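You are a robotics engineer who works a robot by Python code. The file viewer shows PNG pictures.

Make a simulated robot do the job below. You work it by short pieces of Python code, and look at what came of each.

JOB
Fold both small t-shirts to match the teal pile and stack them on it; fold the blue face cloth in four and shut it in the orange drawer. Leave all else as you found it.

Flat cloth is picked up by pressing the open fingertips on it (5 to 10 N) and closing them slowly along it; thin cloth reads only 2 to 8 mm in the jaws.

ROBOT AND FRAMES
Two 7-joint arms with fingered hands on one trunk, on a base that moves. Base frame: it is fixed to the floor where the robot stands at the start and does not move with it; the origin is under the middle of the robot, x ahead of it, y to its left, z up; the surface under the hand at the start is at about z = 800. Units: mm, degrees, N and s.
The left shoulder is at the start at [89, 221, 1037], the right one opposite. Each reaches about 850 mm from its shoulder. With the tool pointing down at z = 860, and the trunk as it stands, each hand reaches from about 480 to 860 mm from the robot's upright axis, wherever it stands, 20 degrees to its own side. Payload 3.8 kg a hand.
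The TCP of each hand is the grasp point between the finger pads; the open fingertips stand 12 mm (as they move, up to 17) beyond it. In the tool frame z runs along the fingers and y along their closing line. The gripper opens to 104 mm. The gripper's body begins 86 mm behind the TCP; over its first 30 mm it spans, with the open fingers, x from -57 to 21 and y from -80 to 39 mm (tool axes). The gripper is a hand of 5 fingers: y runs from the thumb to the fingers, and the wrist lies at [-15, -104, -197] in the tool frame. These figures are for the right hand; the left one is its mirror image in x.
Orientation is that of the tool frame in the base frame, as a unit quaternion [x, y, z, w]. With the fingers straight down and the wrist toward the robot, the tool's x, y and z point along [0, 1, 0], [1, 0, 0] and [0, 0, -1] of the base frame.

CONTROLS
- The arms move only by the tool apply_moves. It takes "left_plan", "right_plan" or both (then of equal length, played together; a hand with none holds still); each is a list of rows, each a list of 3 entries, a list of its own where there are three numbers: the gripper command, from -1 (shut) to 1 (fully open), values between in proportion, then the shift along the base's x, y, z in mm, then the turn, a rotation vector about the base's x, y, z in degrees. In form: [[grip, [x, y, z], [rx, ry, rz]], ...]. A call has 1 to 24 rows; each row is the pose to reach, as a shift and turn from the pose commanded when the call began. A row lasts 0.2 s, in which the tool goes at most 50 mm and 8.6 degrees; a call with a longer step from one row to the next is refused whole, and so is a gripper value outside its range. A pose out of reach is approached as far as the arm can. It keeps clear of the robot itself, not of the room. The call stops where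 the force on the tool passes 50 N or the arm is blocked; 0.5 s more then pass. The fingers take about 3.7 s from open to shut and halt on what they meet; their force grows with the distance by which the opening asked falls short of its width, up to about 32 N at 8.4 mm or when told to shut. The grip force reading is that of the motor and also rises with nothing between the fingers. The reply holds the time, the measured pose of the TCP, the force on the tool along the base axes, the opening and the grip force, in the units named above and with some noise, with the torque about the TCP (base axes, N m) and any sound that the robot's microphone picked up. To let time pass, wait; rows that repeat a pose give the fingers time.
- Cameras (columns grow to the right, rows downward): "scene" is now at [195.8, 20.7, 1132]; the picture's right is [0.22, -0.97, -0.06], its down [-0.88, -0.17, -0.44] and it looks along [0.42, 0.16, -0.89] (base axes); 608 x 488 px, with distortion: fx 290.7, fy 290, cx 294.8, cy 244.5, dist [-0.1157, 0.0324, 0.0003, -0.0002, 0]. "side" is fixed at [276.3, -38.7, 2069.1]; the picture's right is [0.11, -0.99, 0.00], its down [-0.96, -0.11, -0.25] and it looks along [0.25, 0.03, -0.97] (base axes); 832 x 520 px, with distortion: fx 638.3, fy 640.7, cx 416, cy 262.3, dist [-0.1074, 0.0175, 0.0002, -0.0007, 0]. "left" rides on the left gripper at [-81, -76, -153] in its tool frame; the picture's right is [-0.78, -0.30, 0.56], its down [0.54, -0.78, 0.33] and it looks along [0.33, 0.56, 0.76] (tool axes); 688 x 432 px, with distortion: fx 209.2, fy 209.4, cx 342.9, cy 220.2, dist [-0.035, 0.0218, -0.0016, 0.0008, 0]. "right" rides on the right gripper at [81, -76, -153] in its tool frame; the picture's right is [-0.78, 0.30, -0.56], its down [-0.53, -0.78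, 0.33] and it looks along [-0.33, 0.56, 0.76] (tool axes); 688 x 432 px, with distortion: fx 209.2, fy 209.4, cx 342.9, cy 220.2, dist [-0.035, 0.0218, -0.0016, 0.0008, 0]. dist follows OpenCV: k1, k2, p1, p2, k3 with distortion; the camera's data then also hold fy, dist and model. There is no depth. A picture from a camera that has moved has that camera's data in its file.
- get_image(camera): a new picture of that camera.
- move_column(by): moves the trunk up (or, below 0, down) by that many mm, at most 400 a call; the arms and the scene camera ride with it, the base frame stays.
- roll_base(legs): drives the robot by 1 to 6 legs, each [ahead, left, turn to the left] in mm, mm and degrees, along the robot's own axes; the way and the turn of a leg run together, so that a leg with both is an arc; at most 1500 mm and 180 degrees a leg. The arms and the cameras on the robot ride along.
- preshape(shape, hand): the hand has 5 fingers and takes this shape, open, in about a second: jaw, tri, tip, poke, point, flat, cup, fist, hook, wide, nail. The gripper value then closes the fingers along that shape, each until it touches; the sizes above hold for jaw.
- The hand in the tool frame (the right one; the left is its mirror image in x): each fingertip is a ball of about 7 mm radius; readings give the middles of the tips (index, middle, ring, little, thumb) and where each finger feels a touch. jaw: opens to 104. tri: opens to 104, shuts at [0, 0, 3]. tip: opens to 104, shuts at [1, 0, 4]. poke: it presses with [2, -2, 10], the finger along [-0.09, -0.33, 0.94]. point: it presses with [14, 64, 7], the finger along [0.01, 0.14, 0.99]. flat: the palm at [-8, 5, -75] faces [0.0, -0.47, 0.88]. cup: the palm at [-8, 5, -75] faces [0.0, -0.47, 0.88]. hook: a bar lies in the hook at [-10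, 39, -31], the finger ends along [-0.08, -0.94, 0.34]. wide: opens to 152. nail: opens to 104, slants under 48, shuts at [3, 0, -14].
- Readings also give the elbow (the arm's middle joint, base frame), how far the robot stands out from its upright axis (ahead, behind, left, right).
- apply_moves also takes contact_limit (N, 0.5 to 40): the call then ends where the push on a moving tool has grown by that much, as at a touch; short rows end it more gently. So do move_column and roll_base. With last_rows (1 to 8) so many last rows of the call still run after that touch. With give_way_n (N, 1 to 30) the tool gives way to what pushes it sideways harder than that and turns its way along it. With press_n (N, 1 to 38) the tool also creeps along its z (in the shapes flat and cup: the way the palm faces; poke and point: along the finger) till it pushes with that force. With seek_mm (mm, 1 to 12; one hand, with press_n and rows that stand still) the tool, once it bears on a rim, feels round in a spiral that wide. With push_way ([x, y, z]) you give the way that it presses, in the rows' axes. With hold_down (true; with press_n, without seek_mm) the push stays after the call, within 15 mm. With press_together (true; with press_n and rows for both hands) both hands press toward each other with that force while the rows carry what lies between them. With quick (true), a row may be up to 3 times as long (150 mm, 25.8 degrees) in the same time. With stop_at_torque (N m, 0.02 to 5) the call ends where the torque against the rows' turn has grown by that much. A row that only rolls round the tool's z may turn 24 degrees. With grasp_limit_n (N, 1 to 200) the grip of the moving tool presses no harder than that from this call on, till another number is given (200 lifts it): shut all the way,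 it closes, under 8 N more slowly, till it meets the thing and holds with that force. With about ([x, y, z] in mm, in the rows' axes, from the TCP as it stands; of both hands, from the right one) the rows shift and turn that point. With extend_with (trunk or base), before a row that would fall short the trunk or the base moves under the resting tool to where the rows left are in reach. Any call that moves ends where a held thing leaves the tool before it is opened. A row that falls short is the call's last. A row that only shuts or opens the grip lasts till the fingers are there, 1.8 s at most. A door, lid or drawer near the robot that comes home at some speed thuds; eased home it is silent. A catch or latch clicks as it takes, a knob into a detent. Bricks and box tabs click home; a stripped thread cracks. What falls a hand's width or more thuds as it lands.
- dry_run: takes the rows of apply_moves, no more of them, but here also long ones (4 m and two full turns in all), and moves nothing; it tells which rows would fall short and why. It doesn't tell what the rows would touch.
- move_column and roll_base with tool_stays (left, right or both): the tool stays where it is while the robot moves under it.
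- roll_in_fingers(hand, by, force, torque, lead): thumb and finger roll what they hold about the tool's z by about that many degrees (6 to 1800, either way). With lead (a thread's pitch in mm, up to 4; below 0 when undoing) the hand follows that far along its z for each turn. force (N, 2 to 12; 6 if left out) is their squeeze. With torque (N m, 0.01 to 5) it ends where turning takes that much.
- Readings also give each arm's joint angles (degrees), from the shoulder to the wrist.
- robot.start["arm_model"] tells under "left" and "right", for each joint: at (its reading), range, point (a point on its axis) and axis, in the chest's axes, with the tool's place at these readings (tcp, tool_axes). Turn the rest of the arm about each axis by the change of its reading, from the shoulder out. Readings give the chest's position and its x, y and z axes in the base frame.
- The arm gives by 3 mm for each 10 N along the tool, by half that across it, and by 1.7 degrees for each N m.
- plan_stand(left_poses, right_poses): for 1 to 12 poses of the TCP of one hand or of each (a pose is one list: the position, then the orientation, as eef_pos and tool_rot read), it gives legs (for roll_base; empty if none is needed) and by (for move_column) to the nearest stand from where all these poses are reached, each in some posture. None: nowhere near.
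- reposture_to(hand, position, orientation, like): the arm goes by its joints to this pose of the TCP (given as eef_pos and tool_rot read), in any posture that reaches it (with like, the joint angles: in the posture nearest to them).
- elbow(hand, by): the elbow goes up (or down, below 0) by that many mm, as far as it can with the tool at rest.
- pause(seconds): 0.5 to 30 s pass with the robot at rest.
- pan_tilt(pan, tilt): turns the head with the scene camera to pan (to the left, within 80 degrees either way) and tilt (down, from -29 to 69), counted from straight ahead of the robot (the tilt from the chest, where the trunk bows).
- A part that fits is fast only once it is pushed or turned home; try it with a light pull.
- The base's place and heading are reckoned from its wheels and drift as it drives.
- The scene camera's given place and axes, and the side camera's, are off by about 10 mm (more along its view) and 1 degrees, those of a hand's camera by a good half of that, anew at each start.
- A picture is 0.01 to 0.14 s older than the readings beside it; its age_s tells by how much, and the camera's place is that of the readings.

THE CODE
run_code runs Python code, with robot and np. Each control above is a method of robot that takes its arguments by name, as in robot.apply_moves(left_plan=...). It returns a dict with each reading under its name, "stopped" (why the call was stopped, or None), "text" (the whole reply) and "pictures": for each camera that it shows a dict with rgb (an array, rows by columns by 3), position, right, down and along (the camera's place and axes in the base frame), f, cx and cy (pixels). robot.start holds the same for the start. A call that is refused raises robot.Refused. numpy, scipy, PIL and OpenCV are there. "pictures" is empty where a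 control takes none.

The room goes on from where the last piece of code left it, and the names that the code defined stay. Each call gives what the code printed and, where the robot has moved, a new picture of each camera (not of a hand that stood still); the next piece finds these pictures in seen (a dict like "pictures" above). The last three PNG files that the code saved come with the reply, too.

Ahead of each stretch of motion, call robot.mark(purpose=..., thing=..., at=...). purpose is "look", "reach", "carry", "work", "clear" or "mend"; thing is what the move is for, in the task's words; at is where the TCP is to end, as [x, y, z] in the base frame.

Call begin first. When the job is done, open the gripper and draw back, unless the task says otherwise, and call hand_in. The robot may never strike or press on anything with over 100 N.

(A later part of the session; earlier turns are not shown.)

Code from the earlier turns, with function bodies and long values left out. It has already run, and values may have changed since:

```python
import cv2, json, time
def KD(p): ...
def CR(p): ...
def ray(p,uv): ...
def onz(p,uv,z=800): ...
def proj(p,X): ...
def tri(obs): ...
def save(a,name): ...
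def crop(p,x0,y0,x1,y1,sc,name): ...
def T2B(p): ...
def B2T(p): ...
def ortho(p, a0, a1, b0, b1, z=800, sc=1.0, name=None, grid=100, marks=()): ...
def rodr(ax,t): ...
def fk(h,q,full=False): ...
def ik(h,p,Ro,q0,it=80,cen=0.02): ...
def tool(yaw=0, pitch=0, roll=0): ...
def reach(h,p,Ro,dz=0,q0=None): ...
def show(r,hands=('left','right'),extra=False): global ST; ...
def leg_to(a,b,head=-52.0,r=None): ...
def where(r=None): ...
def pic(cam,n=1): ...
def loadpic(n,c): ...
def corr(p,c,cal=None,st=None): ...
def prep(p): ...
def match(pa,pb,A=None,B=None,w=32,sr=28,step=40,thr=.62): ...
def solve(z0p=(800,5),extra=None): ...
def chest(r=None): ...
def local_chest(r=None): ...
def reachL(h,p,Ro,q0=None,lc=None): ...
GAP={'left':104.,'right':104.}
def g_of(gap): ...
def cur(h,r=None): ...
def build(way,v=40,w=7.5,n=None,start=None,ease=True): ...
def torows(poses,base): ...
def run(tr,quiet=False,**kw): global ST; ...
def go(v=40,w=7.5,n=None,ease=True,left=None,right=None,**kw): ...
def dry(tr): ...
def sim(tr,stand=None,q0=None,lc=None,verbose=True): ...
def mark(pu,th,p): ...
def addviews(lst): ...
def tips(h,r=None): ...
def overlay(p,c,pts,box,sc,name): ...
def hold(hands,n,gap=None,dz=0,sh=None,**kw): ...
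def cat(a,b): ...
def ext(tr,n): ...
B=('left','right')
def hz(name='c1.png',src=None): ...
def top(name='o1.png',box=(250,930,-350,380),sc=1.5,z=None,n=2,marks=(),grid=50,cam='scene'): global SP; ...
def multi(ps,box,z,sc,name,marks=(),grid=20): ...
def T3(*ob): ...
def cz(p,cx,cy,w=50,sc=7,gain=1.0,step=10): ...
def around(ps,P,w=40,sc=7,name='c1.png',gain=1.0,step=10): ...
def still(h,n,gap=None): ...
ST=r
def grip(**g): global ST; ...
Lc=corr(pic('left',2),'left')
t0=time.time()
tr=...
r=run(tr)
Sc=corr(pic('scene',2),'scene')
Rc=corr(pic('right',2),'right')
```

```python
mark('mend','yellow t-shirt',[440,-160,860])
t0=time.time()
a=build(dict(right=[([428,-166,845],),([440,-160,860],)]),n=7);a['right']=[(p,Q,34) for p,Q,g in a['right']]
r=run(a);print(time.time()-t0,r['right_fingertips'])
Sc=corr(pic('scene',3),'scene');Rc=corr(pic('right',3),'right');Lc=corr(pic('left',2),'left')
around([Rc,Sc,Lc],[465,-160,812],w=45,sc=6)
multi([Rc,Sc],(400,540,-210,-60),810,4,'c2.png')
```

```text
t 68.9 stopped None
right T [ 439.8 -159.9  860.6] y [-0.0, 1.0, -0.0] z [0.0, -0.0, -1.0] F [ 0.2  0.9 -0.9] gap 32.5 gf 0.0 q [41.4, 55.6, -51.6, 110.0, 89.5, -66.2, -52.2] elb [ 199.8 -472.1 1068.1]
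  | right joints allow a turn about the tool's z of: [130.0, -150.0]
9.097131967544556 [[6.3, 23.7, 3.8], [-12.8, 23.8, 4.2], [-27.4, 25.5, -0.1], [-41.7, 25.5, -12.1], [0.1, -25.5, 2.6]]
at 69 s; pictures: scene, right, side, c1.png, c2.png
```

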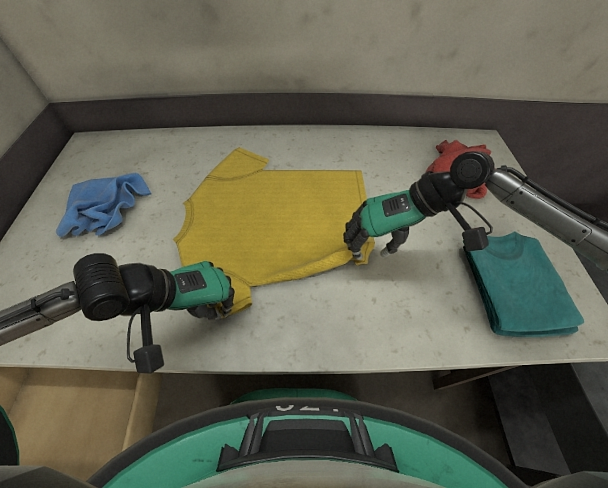

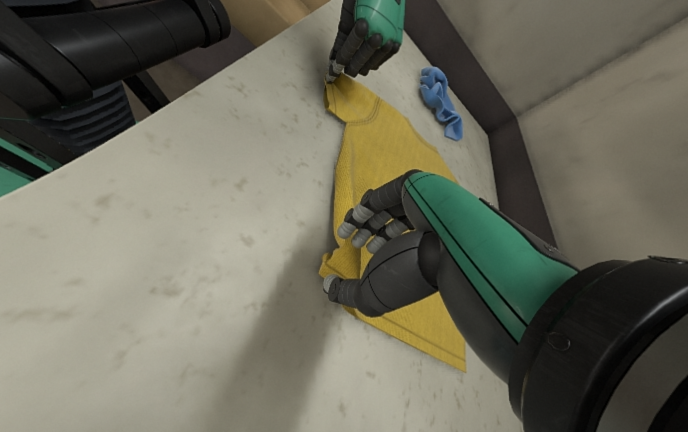

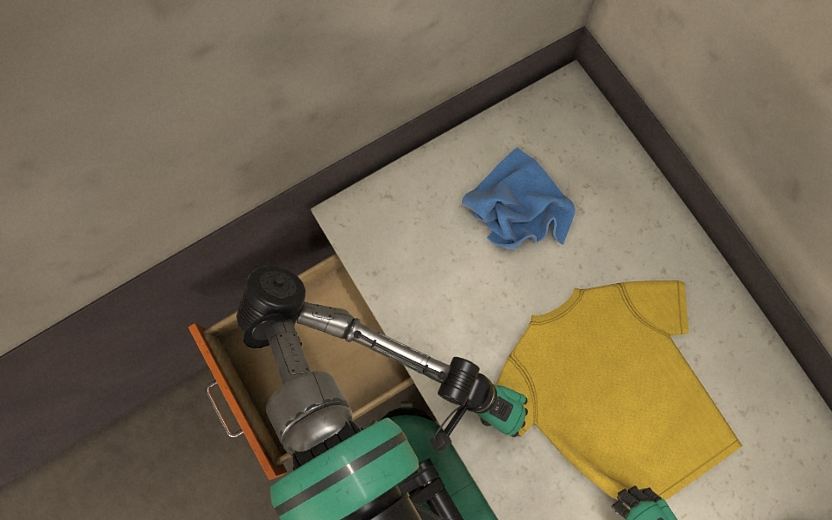

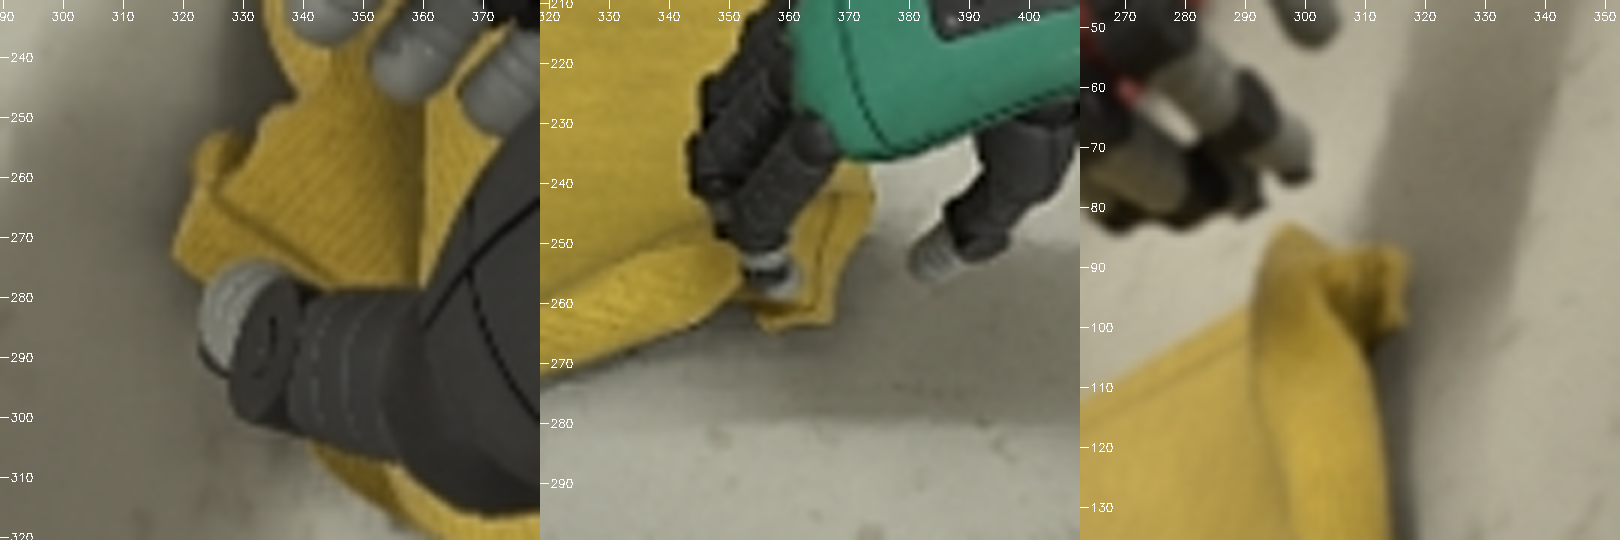

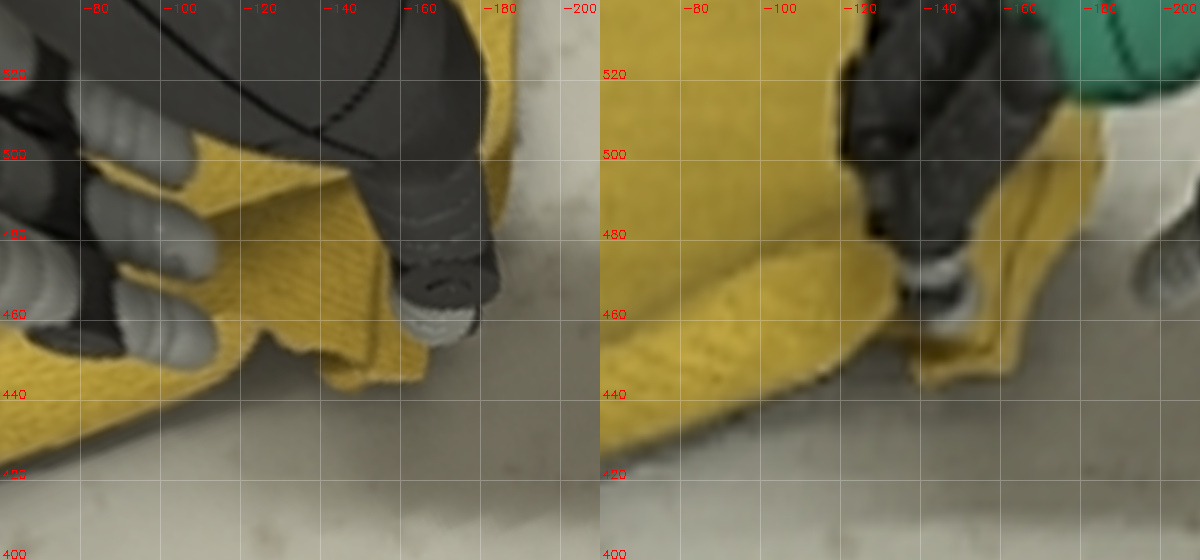

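```python
mark('mend','yellow t-shirt',[454,-142,812])
t0=time.time()
a=build(dict(right=[([452,-144,835],),([454,-142,816],)]),n=4);a['right']=[(p,Q,24) for p,Q,g in a['right']]
r=run(a,quiet=True)
r=run(hold(('right',),4,dz=-2),press_n=6)
r=run(ext(hold(('right',),5,gap=0),3),press_n=6,grasp_limit_n=12)
print(time.time()-t0,r['right_fingertips']);hz()
```

```text
t 71.5 stopped None
right T [ 454.3 -141.5  812.4] y [-0.0, 1.0, 0.0] z [0.01, 0.0, -1.0] F [-1.1  0.6  6.9] gap 24.9 gf 0.1 q [40.1, 48.8, -54.5, 101.7, 85.6, -63.3, -55.9] elb [ 211.1 -447.8 1042.9]
  | right joints allow a turn about the tool's z of: [170.0, -150.0]
t 73.8 stopped None
right T [ 454.5 -140.5  811.7] y [-0.0, 1.0, -0.0] z [0.01, -0.0, -1.0] F [-0.9  2.5  6.4] gap 12.9 gf 12.4 q [40.1, 48.7, -54.6, 101.7, 85.4, -63.2, -55.8] elb [ 211.1 -447.8 1042.9]
  | left_mean force: [-1.21, 0.5, 0.25]
  | right_mean force: [1.68, 1.78, 5.52]
  | right joints allow a turn about the tool's z of: [170.0, -150.0]
35.18279147148132 [[5.9, 11.0, 3.0], [-11.1, 12.5, 1.7], [-26.7, 9.1, 0.0], [-43.2, 9.7, -11.7], [1.0, -4.8, -1.1]]
at 74 s; pictures: scene, right, side, c1.png
```

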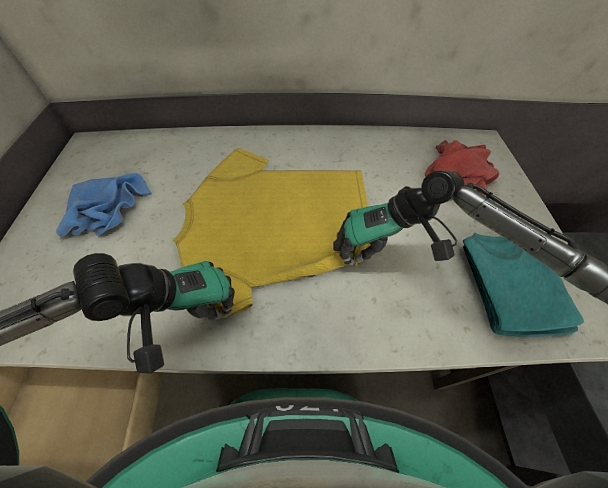

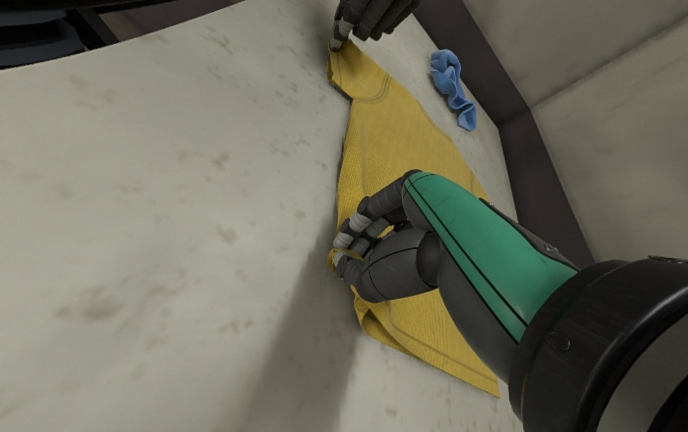

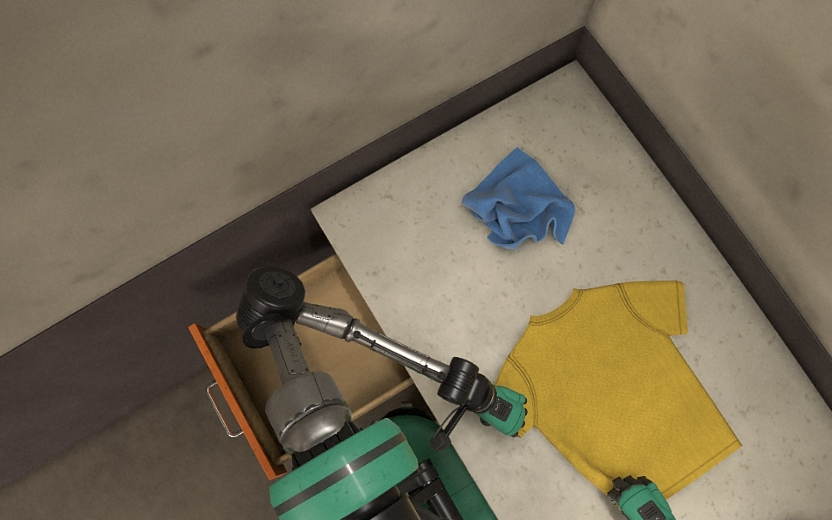

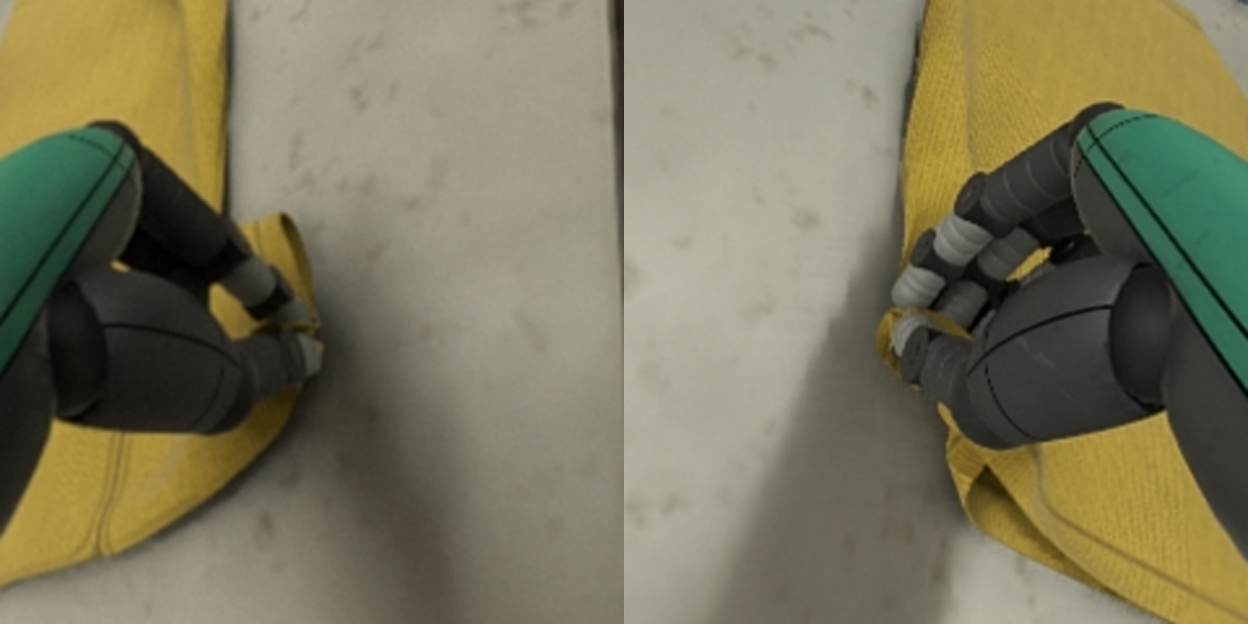

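```python
mark('mend','yellow t-shirt',[414,-168,822])
t0=time.time()
r=go(v=22,left=[([338,118,826],),([336,118,828],)],right=[([446,-146,822],),([414,-168,822],)]);print(time.time()-t0);hz()
Sc=corr(pic('scene',2),'scene');Rc=corr(pic('right',2),'right')
save(np.vstack([ortho(Sc,300,850,-230,290,z=806,sc=2,grid=50)]),'o1.png')
```

```text
t 74.9 stopped None
left T [336.5 118.3 827.8] y [0.53, -0.85, -0.0] z [0.0, 0.0, -1.0] F [-1.2 -0.5  0.2] gap 0.0 gf 32.6 q [-1.2, 70.6, -31.5, 138.0, 50.6, -44.9, -3.2] elb [  94.7  469.  1090.9]
right T [ 413.7 -169.6  818.9] y [-0.0, 1.0, -0.0] z [0.01, -0.0, -1.0] F [ 0.1  1.2 -0.5] gap 10.6 gf 11.6 q [34.6, 58.6, -52.4, 111.5, 87.7, -60.3, -55.5] elb [ 176.6 -480.6 1065. ]
  | left joints allow a turn about the tool's z of: [230.0, -20.0]
  | right joints allow a turn about the tool's z of: [160.0, -160.0]
8.792447328567505
at 75 s; pictures: scene, right, side, c1.png, o1.png
```

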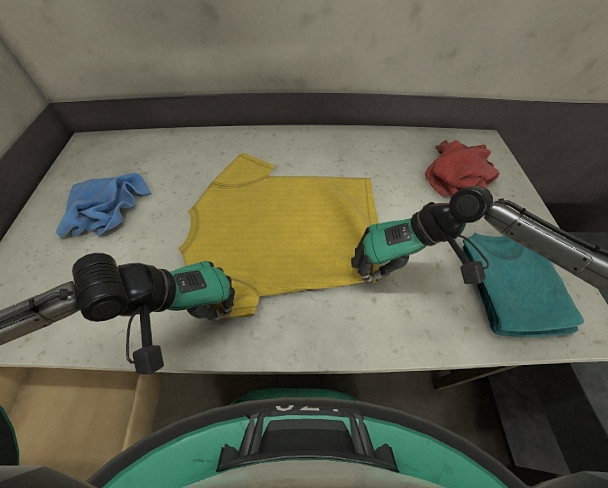

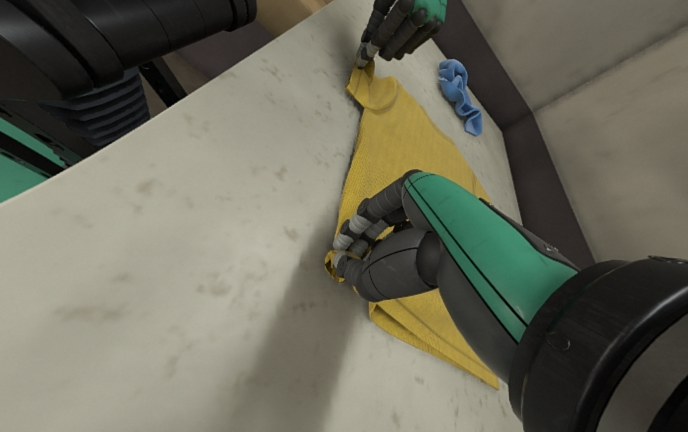

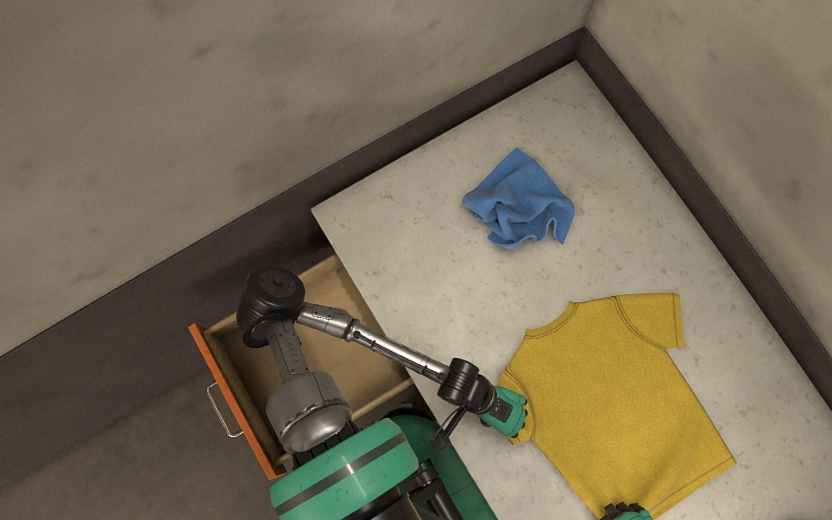

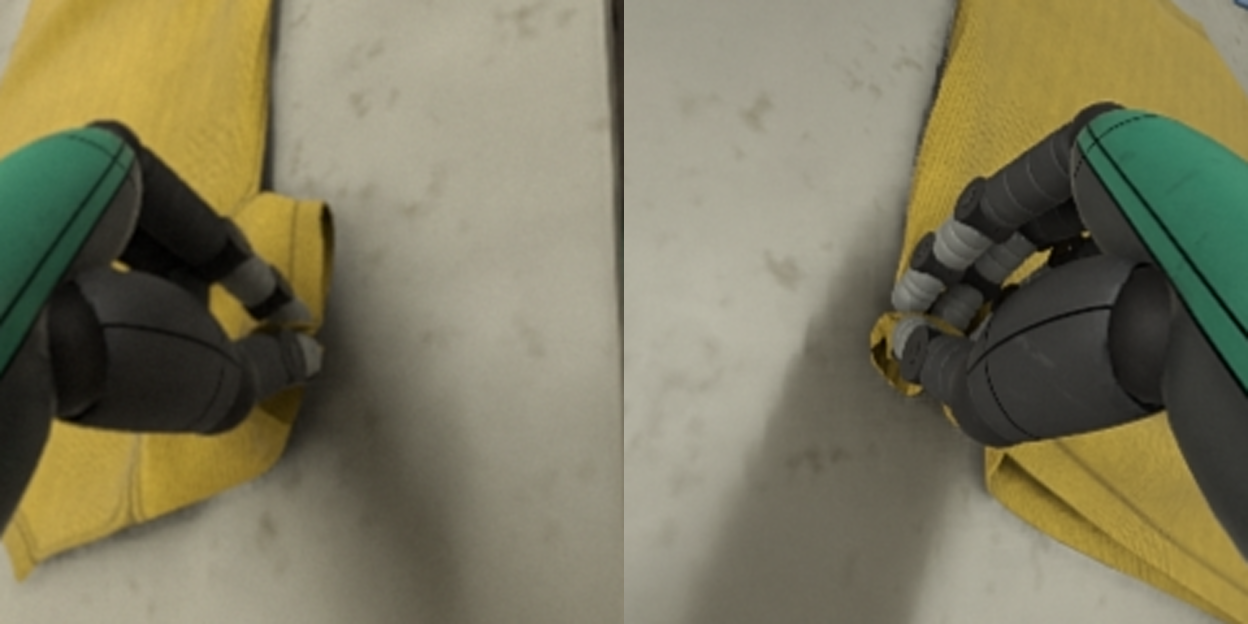

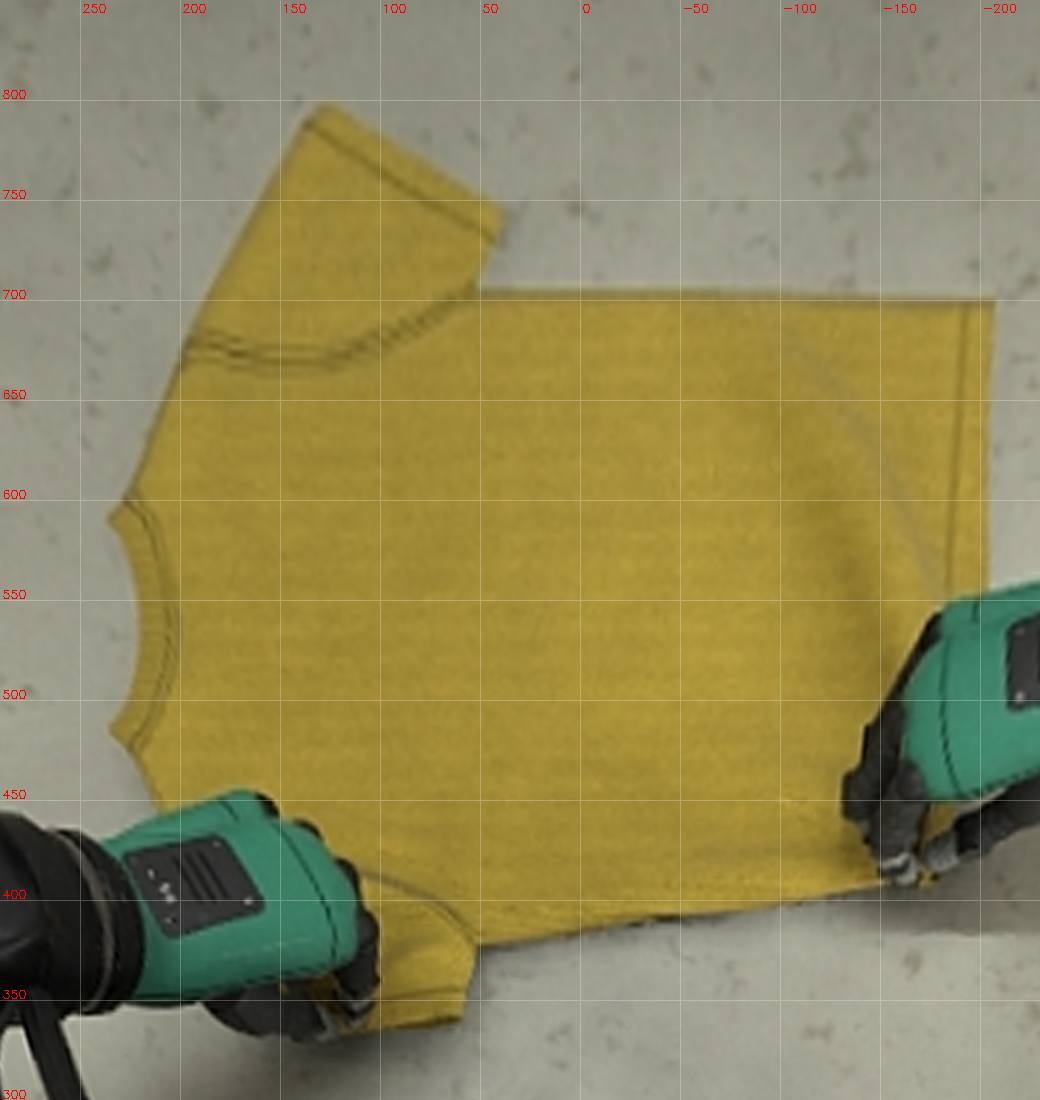

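```python
mark('mend','yellow t-shirt',[385,-185,865])
t0=time.time()
a=hold(('right',),5,gap=36,sh={'right':[0,-8,-2]});GAP['right']=36
b=build(dict(right=[([405,-180,845],),([385,-185,865],tool(70))]),start={'right':a['right'][-1][:2]});GAP['right']=0
r=run(cat(a,b));print(time.time()-t0,r['right_fingertips'])
Sc=corr(pic('scene',3),'scene');Rc=corr(pic('right',3),'right');Lc=corr(pic('left',2),'left')
around([Rc,Sc,Lc],[425,-170,812],w=45,sc=6)
multi([Rc,Sc],(360,520,-230,-80),810,4,'c2.png')
```

```text
t 77.7 stopped None
right T [ 384.9 -184.3  865.5] y [0.34, 0.94, 0.0] z [-0.0, 0.0, -1.0] F [ 0.3  0.4 -0.5] gap 35.0 gf 0.2 q [28.7, 73.9, -47.7, 128.9, 80.2, -48.1, -27.2] elb [ 135.  -517.9 1119.9]
  | right joints allow a turn about the tool's z of: [110.0, -180.0]
13.914636373519897 [[6.1, 24.6, 3.3], [-10.8, 25.4, 3.3], [-28.2, 25.0, 0.7], [-41.7, 26.5, -11.4], [0.1, -25.1, 2.9]]
at 78 s; pictures: scene, right, side, c1.png, c2.png
```

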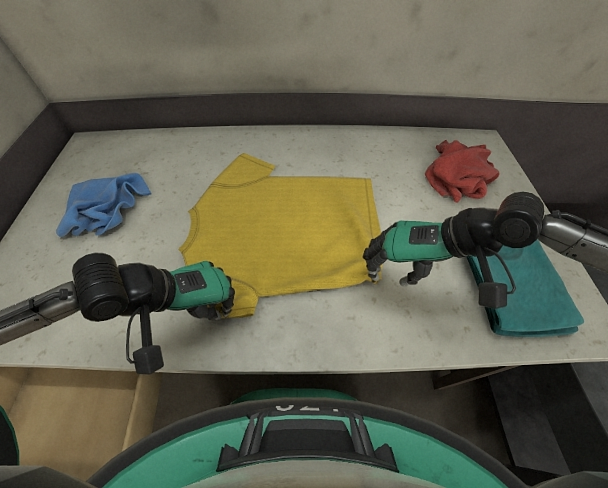

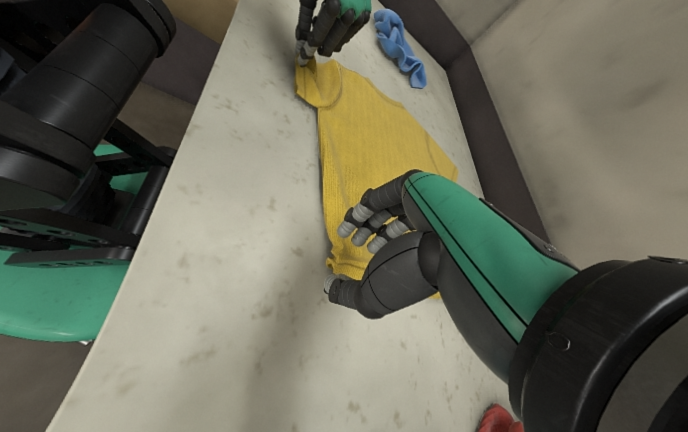

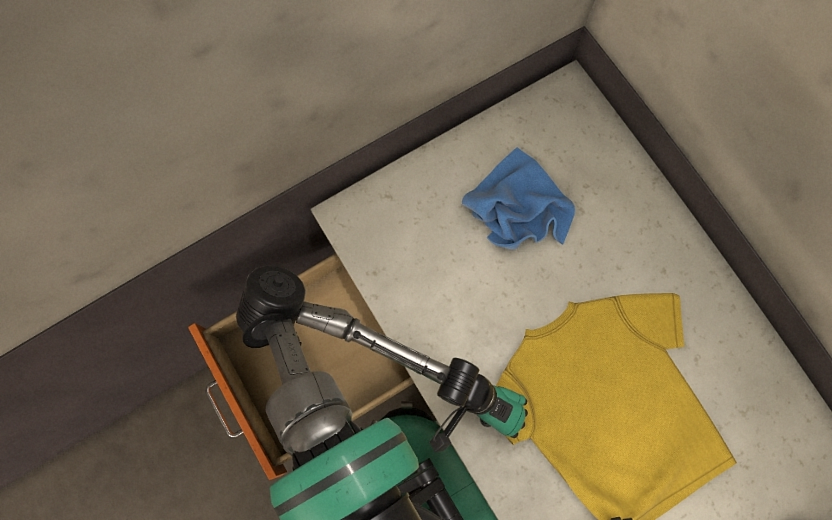

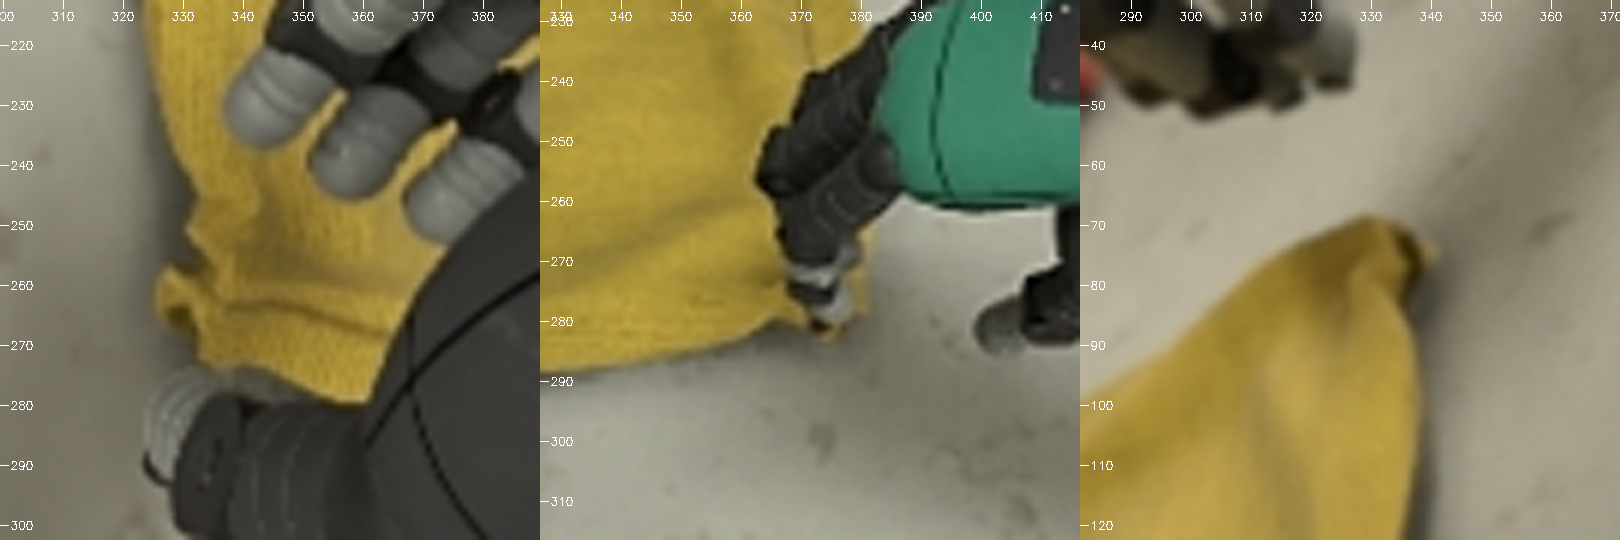

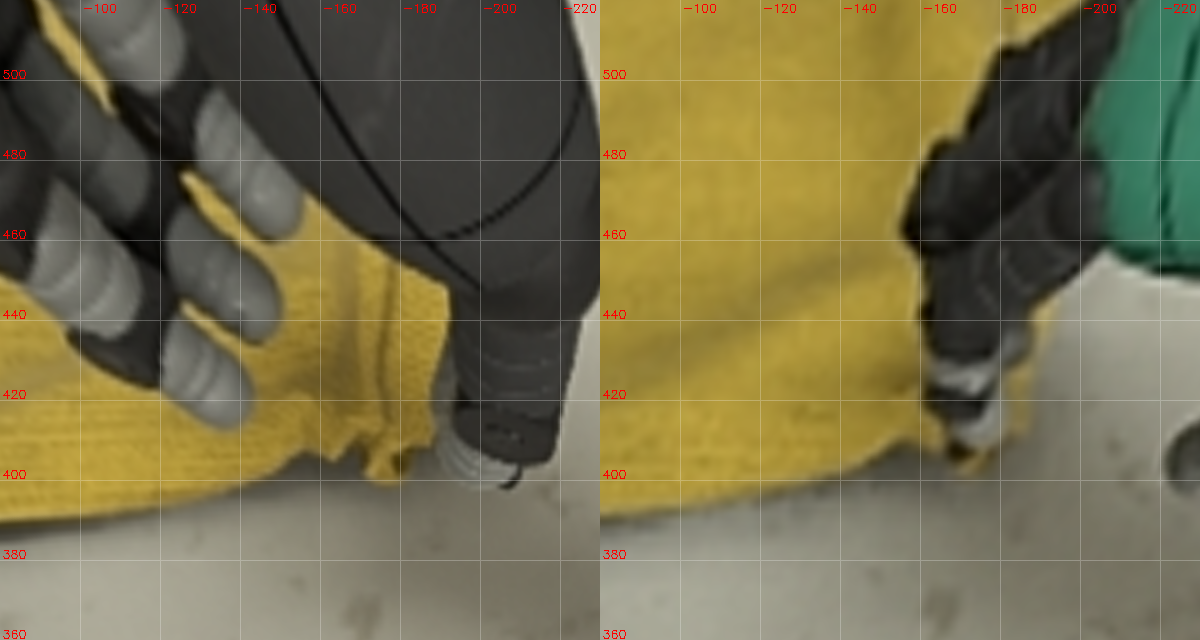

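```python
def pinch(hands,shift=None,press=6,lim=12,n=5,tail=3):
    r=run(hold(hands,4,dz=-2),press_n=press,quiet=True)
    if min(B2T(r[h+'_ft_force'])[2] for h in hands)<press*.6: r=run(hold(hands,3),press_n=press,quiet=True)
    print('pressed',[(h,cur(h)[0],r[h+'_ft_force'][2]) for h in hands])
    sh={h:cur(h)[1][:,1]*(shift or {}).get(h,0) for h in hands}
    return run(ext(hold(hands,n,gap=0,sh=sh),tail),press_n=press,grasp_limit_n=lim)
mark('reach','yellow t-shirt',[405,-148,812])
t0=time.time()
tr=build(dict(right=[([400,-152,850],tool(5),26),([405,-148,817],tool(0),26)]));sim(tr)
r=run(tr,quiet=True)
r=pinch(('right',),shift={'right':11})
print(time.time()-t0,r['right_fingertips']);hz()
```

```text
right bad [] of 11 elbow min 1004 margin 4 q [ 17.  49. -52. 133.   5. -79.  65.]
pressed [('right', array([ 405.9, -148.2,  811.9]), 7.6)]
t 83.8 stopped None
right T [ 416.6 -148.   812.7] y [1.0, 0.0, 0.0] z [0.0, 0.0, -1.0] F [0.8 0.5 5.9] gap 0.0 gf 11.5 q [17.5, 47.8, -51.6, 130.4, 5.7, -78.0, 63.7] elb [ 140.2 -444.6 1001. ]
  | left_mean force: [-1.42, 0.57, 0.28]
  | right_mean force: [0.63, -1.38, 6.96]
  | right joints allow a turn about the tool's z of: [70.0, -250.0]
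48.859224796295166 [[6.3, 5.2, 4.7], [-11.1, 3.4, 3.0], [-27.8, -0.2, -0.3], [-43.2, 0.4, -11.7], [-0.1, -8.7, 4.5]]
at 84 s; pictures: scene, right, side, c1.png
```

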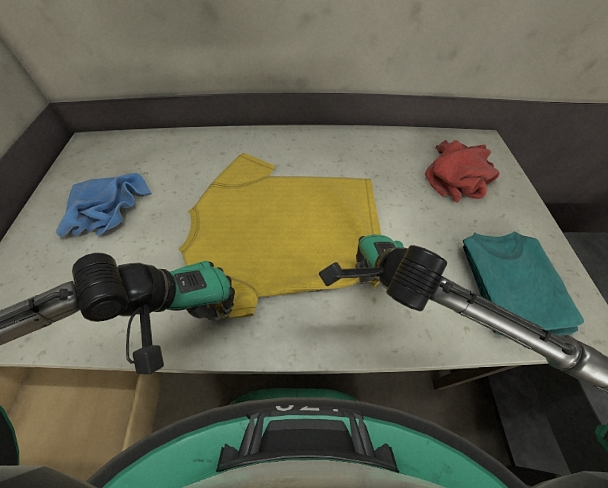

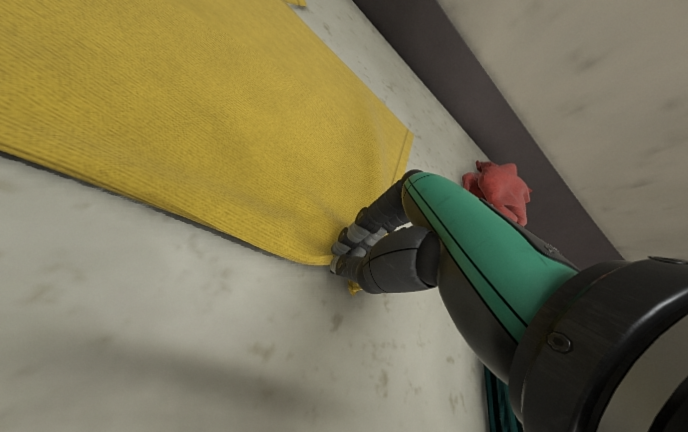

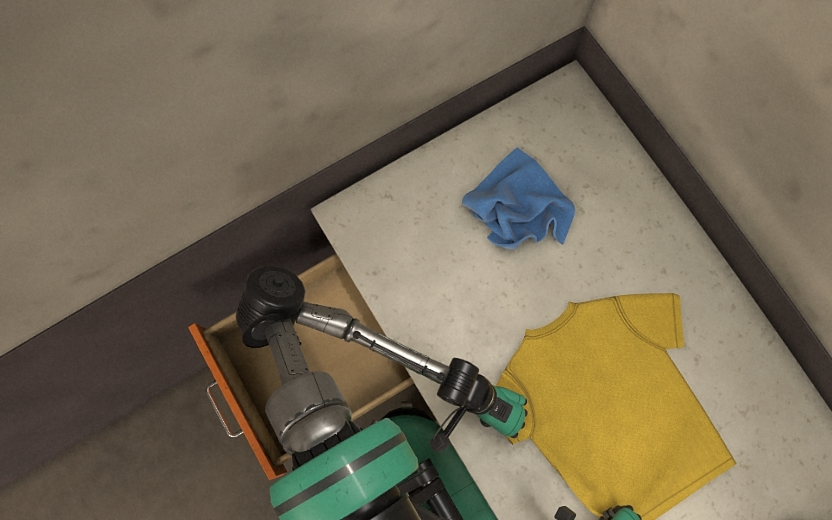

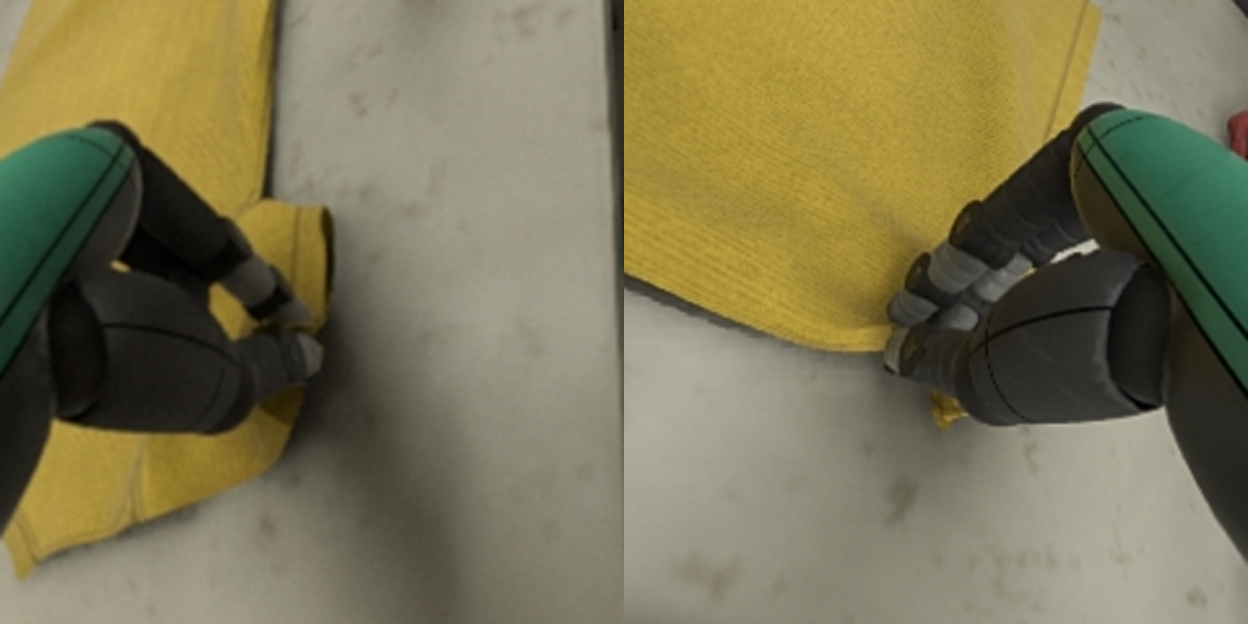

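```python
mark('work','yellow t-shirt',[452,108,945])
t0=time.time()
tr=build(dict(left=[([350,112,865],),([400,108,915],tool(-65)),([452,108,945],tool(-75))],right=[([419,-150,830],),([433,-153,853],),([452,-155,866],tool(0,-8))]),v=28);sim(tr)
r=run(tr);print(time.time()-t0);hz()
Sc=corr(pic('scene',2),'scene');Lc=corr(pic('left',2),'left')
save(np.vstack([ortho(p,380,600,-240,280,z=806,sc=2.2,grid=50) for p in(Sc,Lc)]),'o1.png')
```

```text
left bad [] of 8 elbow min 1077 margin 4 q [ 45.  59. -45. 119.  86. -67. -28.]
right bad [] of 8 elbow min 1002 margin 11 q [ 48.  53. -65. 126.  33. -82.  67.]
t 86.1 stopped None
left T [452.1 108.2 944.5] y [0.26, -0.97, -0.0] z [-0.01, 0.0, -1.0] F [-1.7 -0.3  0.2] gap 0.0 gf 32.2 q [35.2, 52.3, -32.4, 119.2, 81.2, -75.8, -28.6] elb [ 199.8  419.9 1053. ]
right T [ 451.5 -155.4  863.7] y [0.99, -0.0, -0.14] z [-0.14, 0.0, -0.99] F [ 0.4  0.1 -0.2] gap 0.0 gf 11.5 q [28.2, 43.3, -44.5, 126.3, 25.1, -89.3, 54.5] elb [ 185.2 -428.9 1005.1]
  | left joints allow a turn about the tool's z of: [170.0, -100.0]
  | right joints allow a turn about the tool's z of: [40.0, -230.0]
18.27299737930298
at 87 s; pictures: scene, right, left, side, c1.png, o1.png
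```

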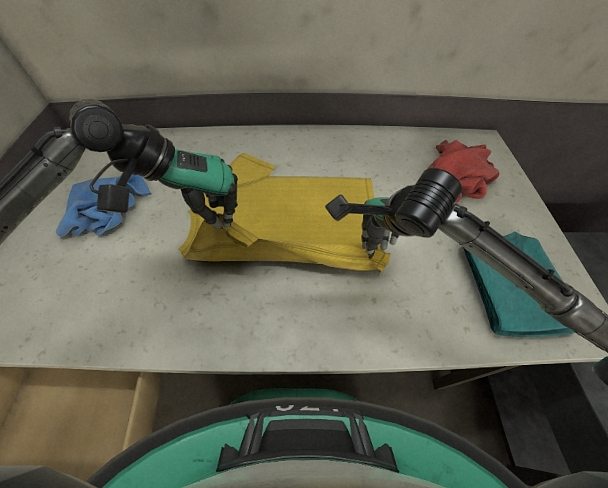

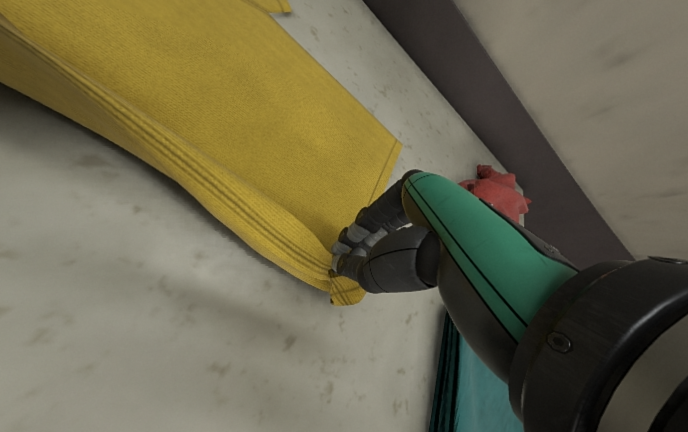

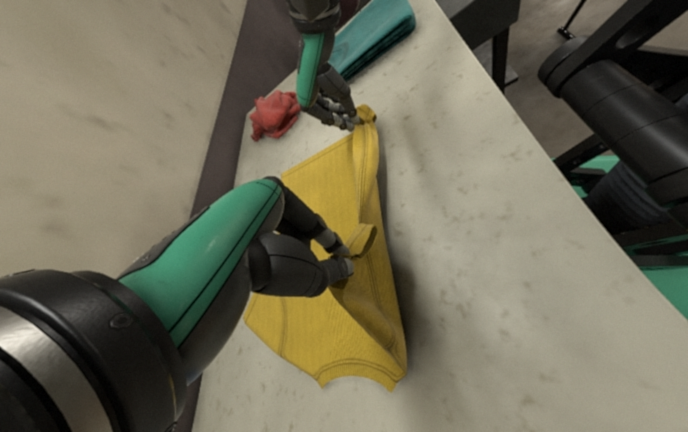

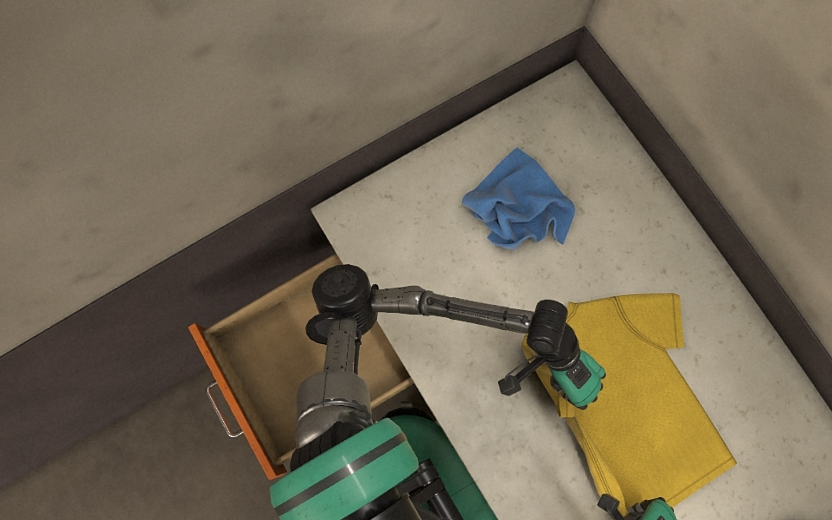

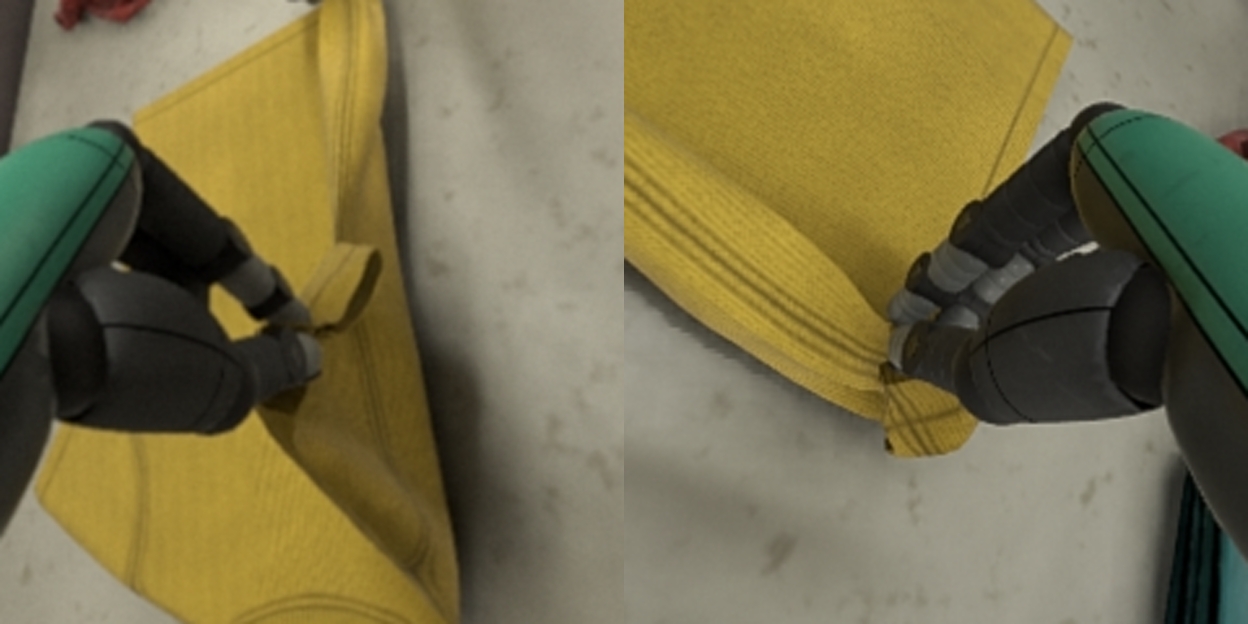

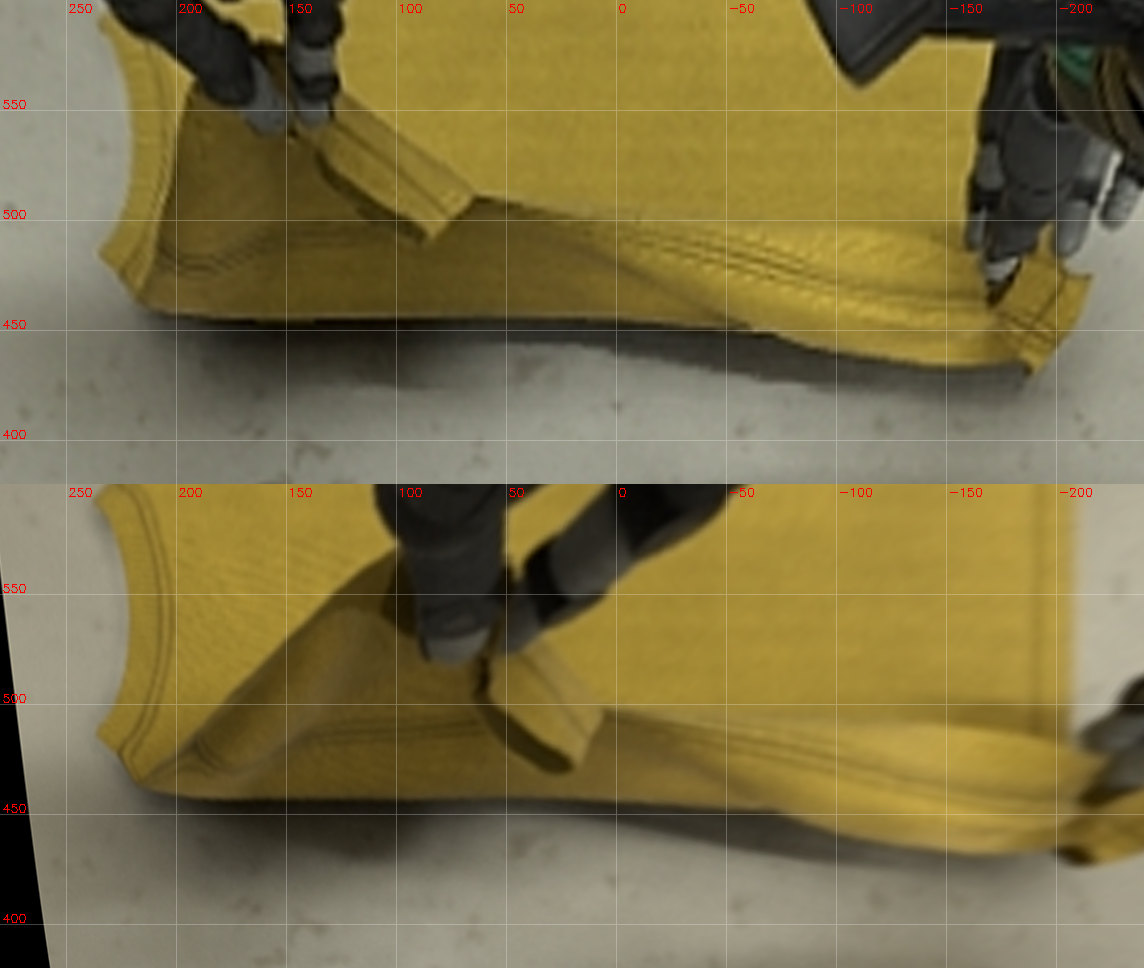

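```python
mark('work','yellow t-shirt',[596,104,828])
t0=time.time()
tr=build(dict(left=[([515,106,908],tool(-80,0,-5)),([572,104,855],tool(-86,0,-12)),([596,104,828],tool(-88,0,-16))],right=[([484,-157,858],tool(0,-15)),([511,-158,842],tool(0,-22)),([522,-158,827],tool(0,-26))]),v=26);sim(tr)
r=run(tr);print(time.time()-t0);hz()
Sc=corr(pic('scene',2),'scene');Lc=corr(pic('left',2),'left')
save(np.vstack([ortho(p,400,660,-240,280,z=808,sc=2.2,grid=50) for p in(Sc,Lc)]),'o1.png')
```

```text
left bad [] of 9 elbow min 1069 margin 28 q [ 67.  16. -58.  33.  96. -86. -75.]
right bad [] of 9 elbow min 1040 margin 19 q [ 66.  40. -78.  93.  59. -77.  53.]
t 88.9 stopped None
left T [596.  103.4 828.4] y [0.04, -1.0, 0.0] z [-0.27, -0.01, -0.96] F [-1.5 -0.8  0.8] gap 0.0 gf 31.4 q [64.0, 14.4, -45.0, 33.9, 84.0, -89.1, -74.7] elb [ 338.5  249.6 1075.9]
right T [ 521.2 -158.1  827.2] y [0.9, 0.0, -0.44] z [-0.44, -0.0, -0.9] F [ 0.7 -1.2  0. ] gap 0.0 gf 12.3 q [41.9, 29.2, -44.8, 93.5, 38.5, -92.9, 39.6] elb [ 252.4 -368.6 1006. ]
  | left joints allow a turn about the tool's z of: [0.0, -180.0]
  | right joints allow a turn about the tool's z of: [110.0, -110.0]
20.192508935928345
at 91 s; pictures: scene, right, left, side, c1.png, o1.png
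```

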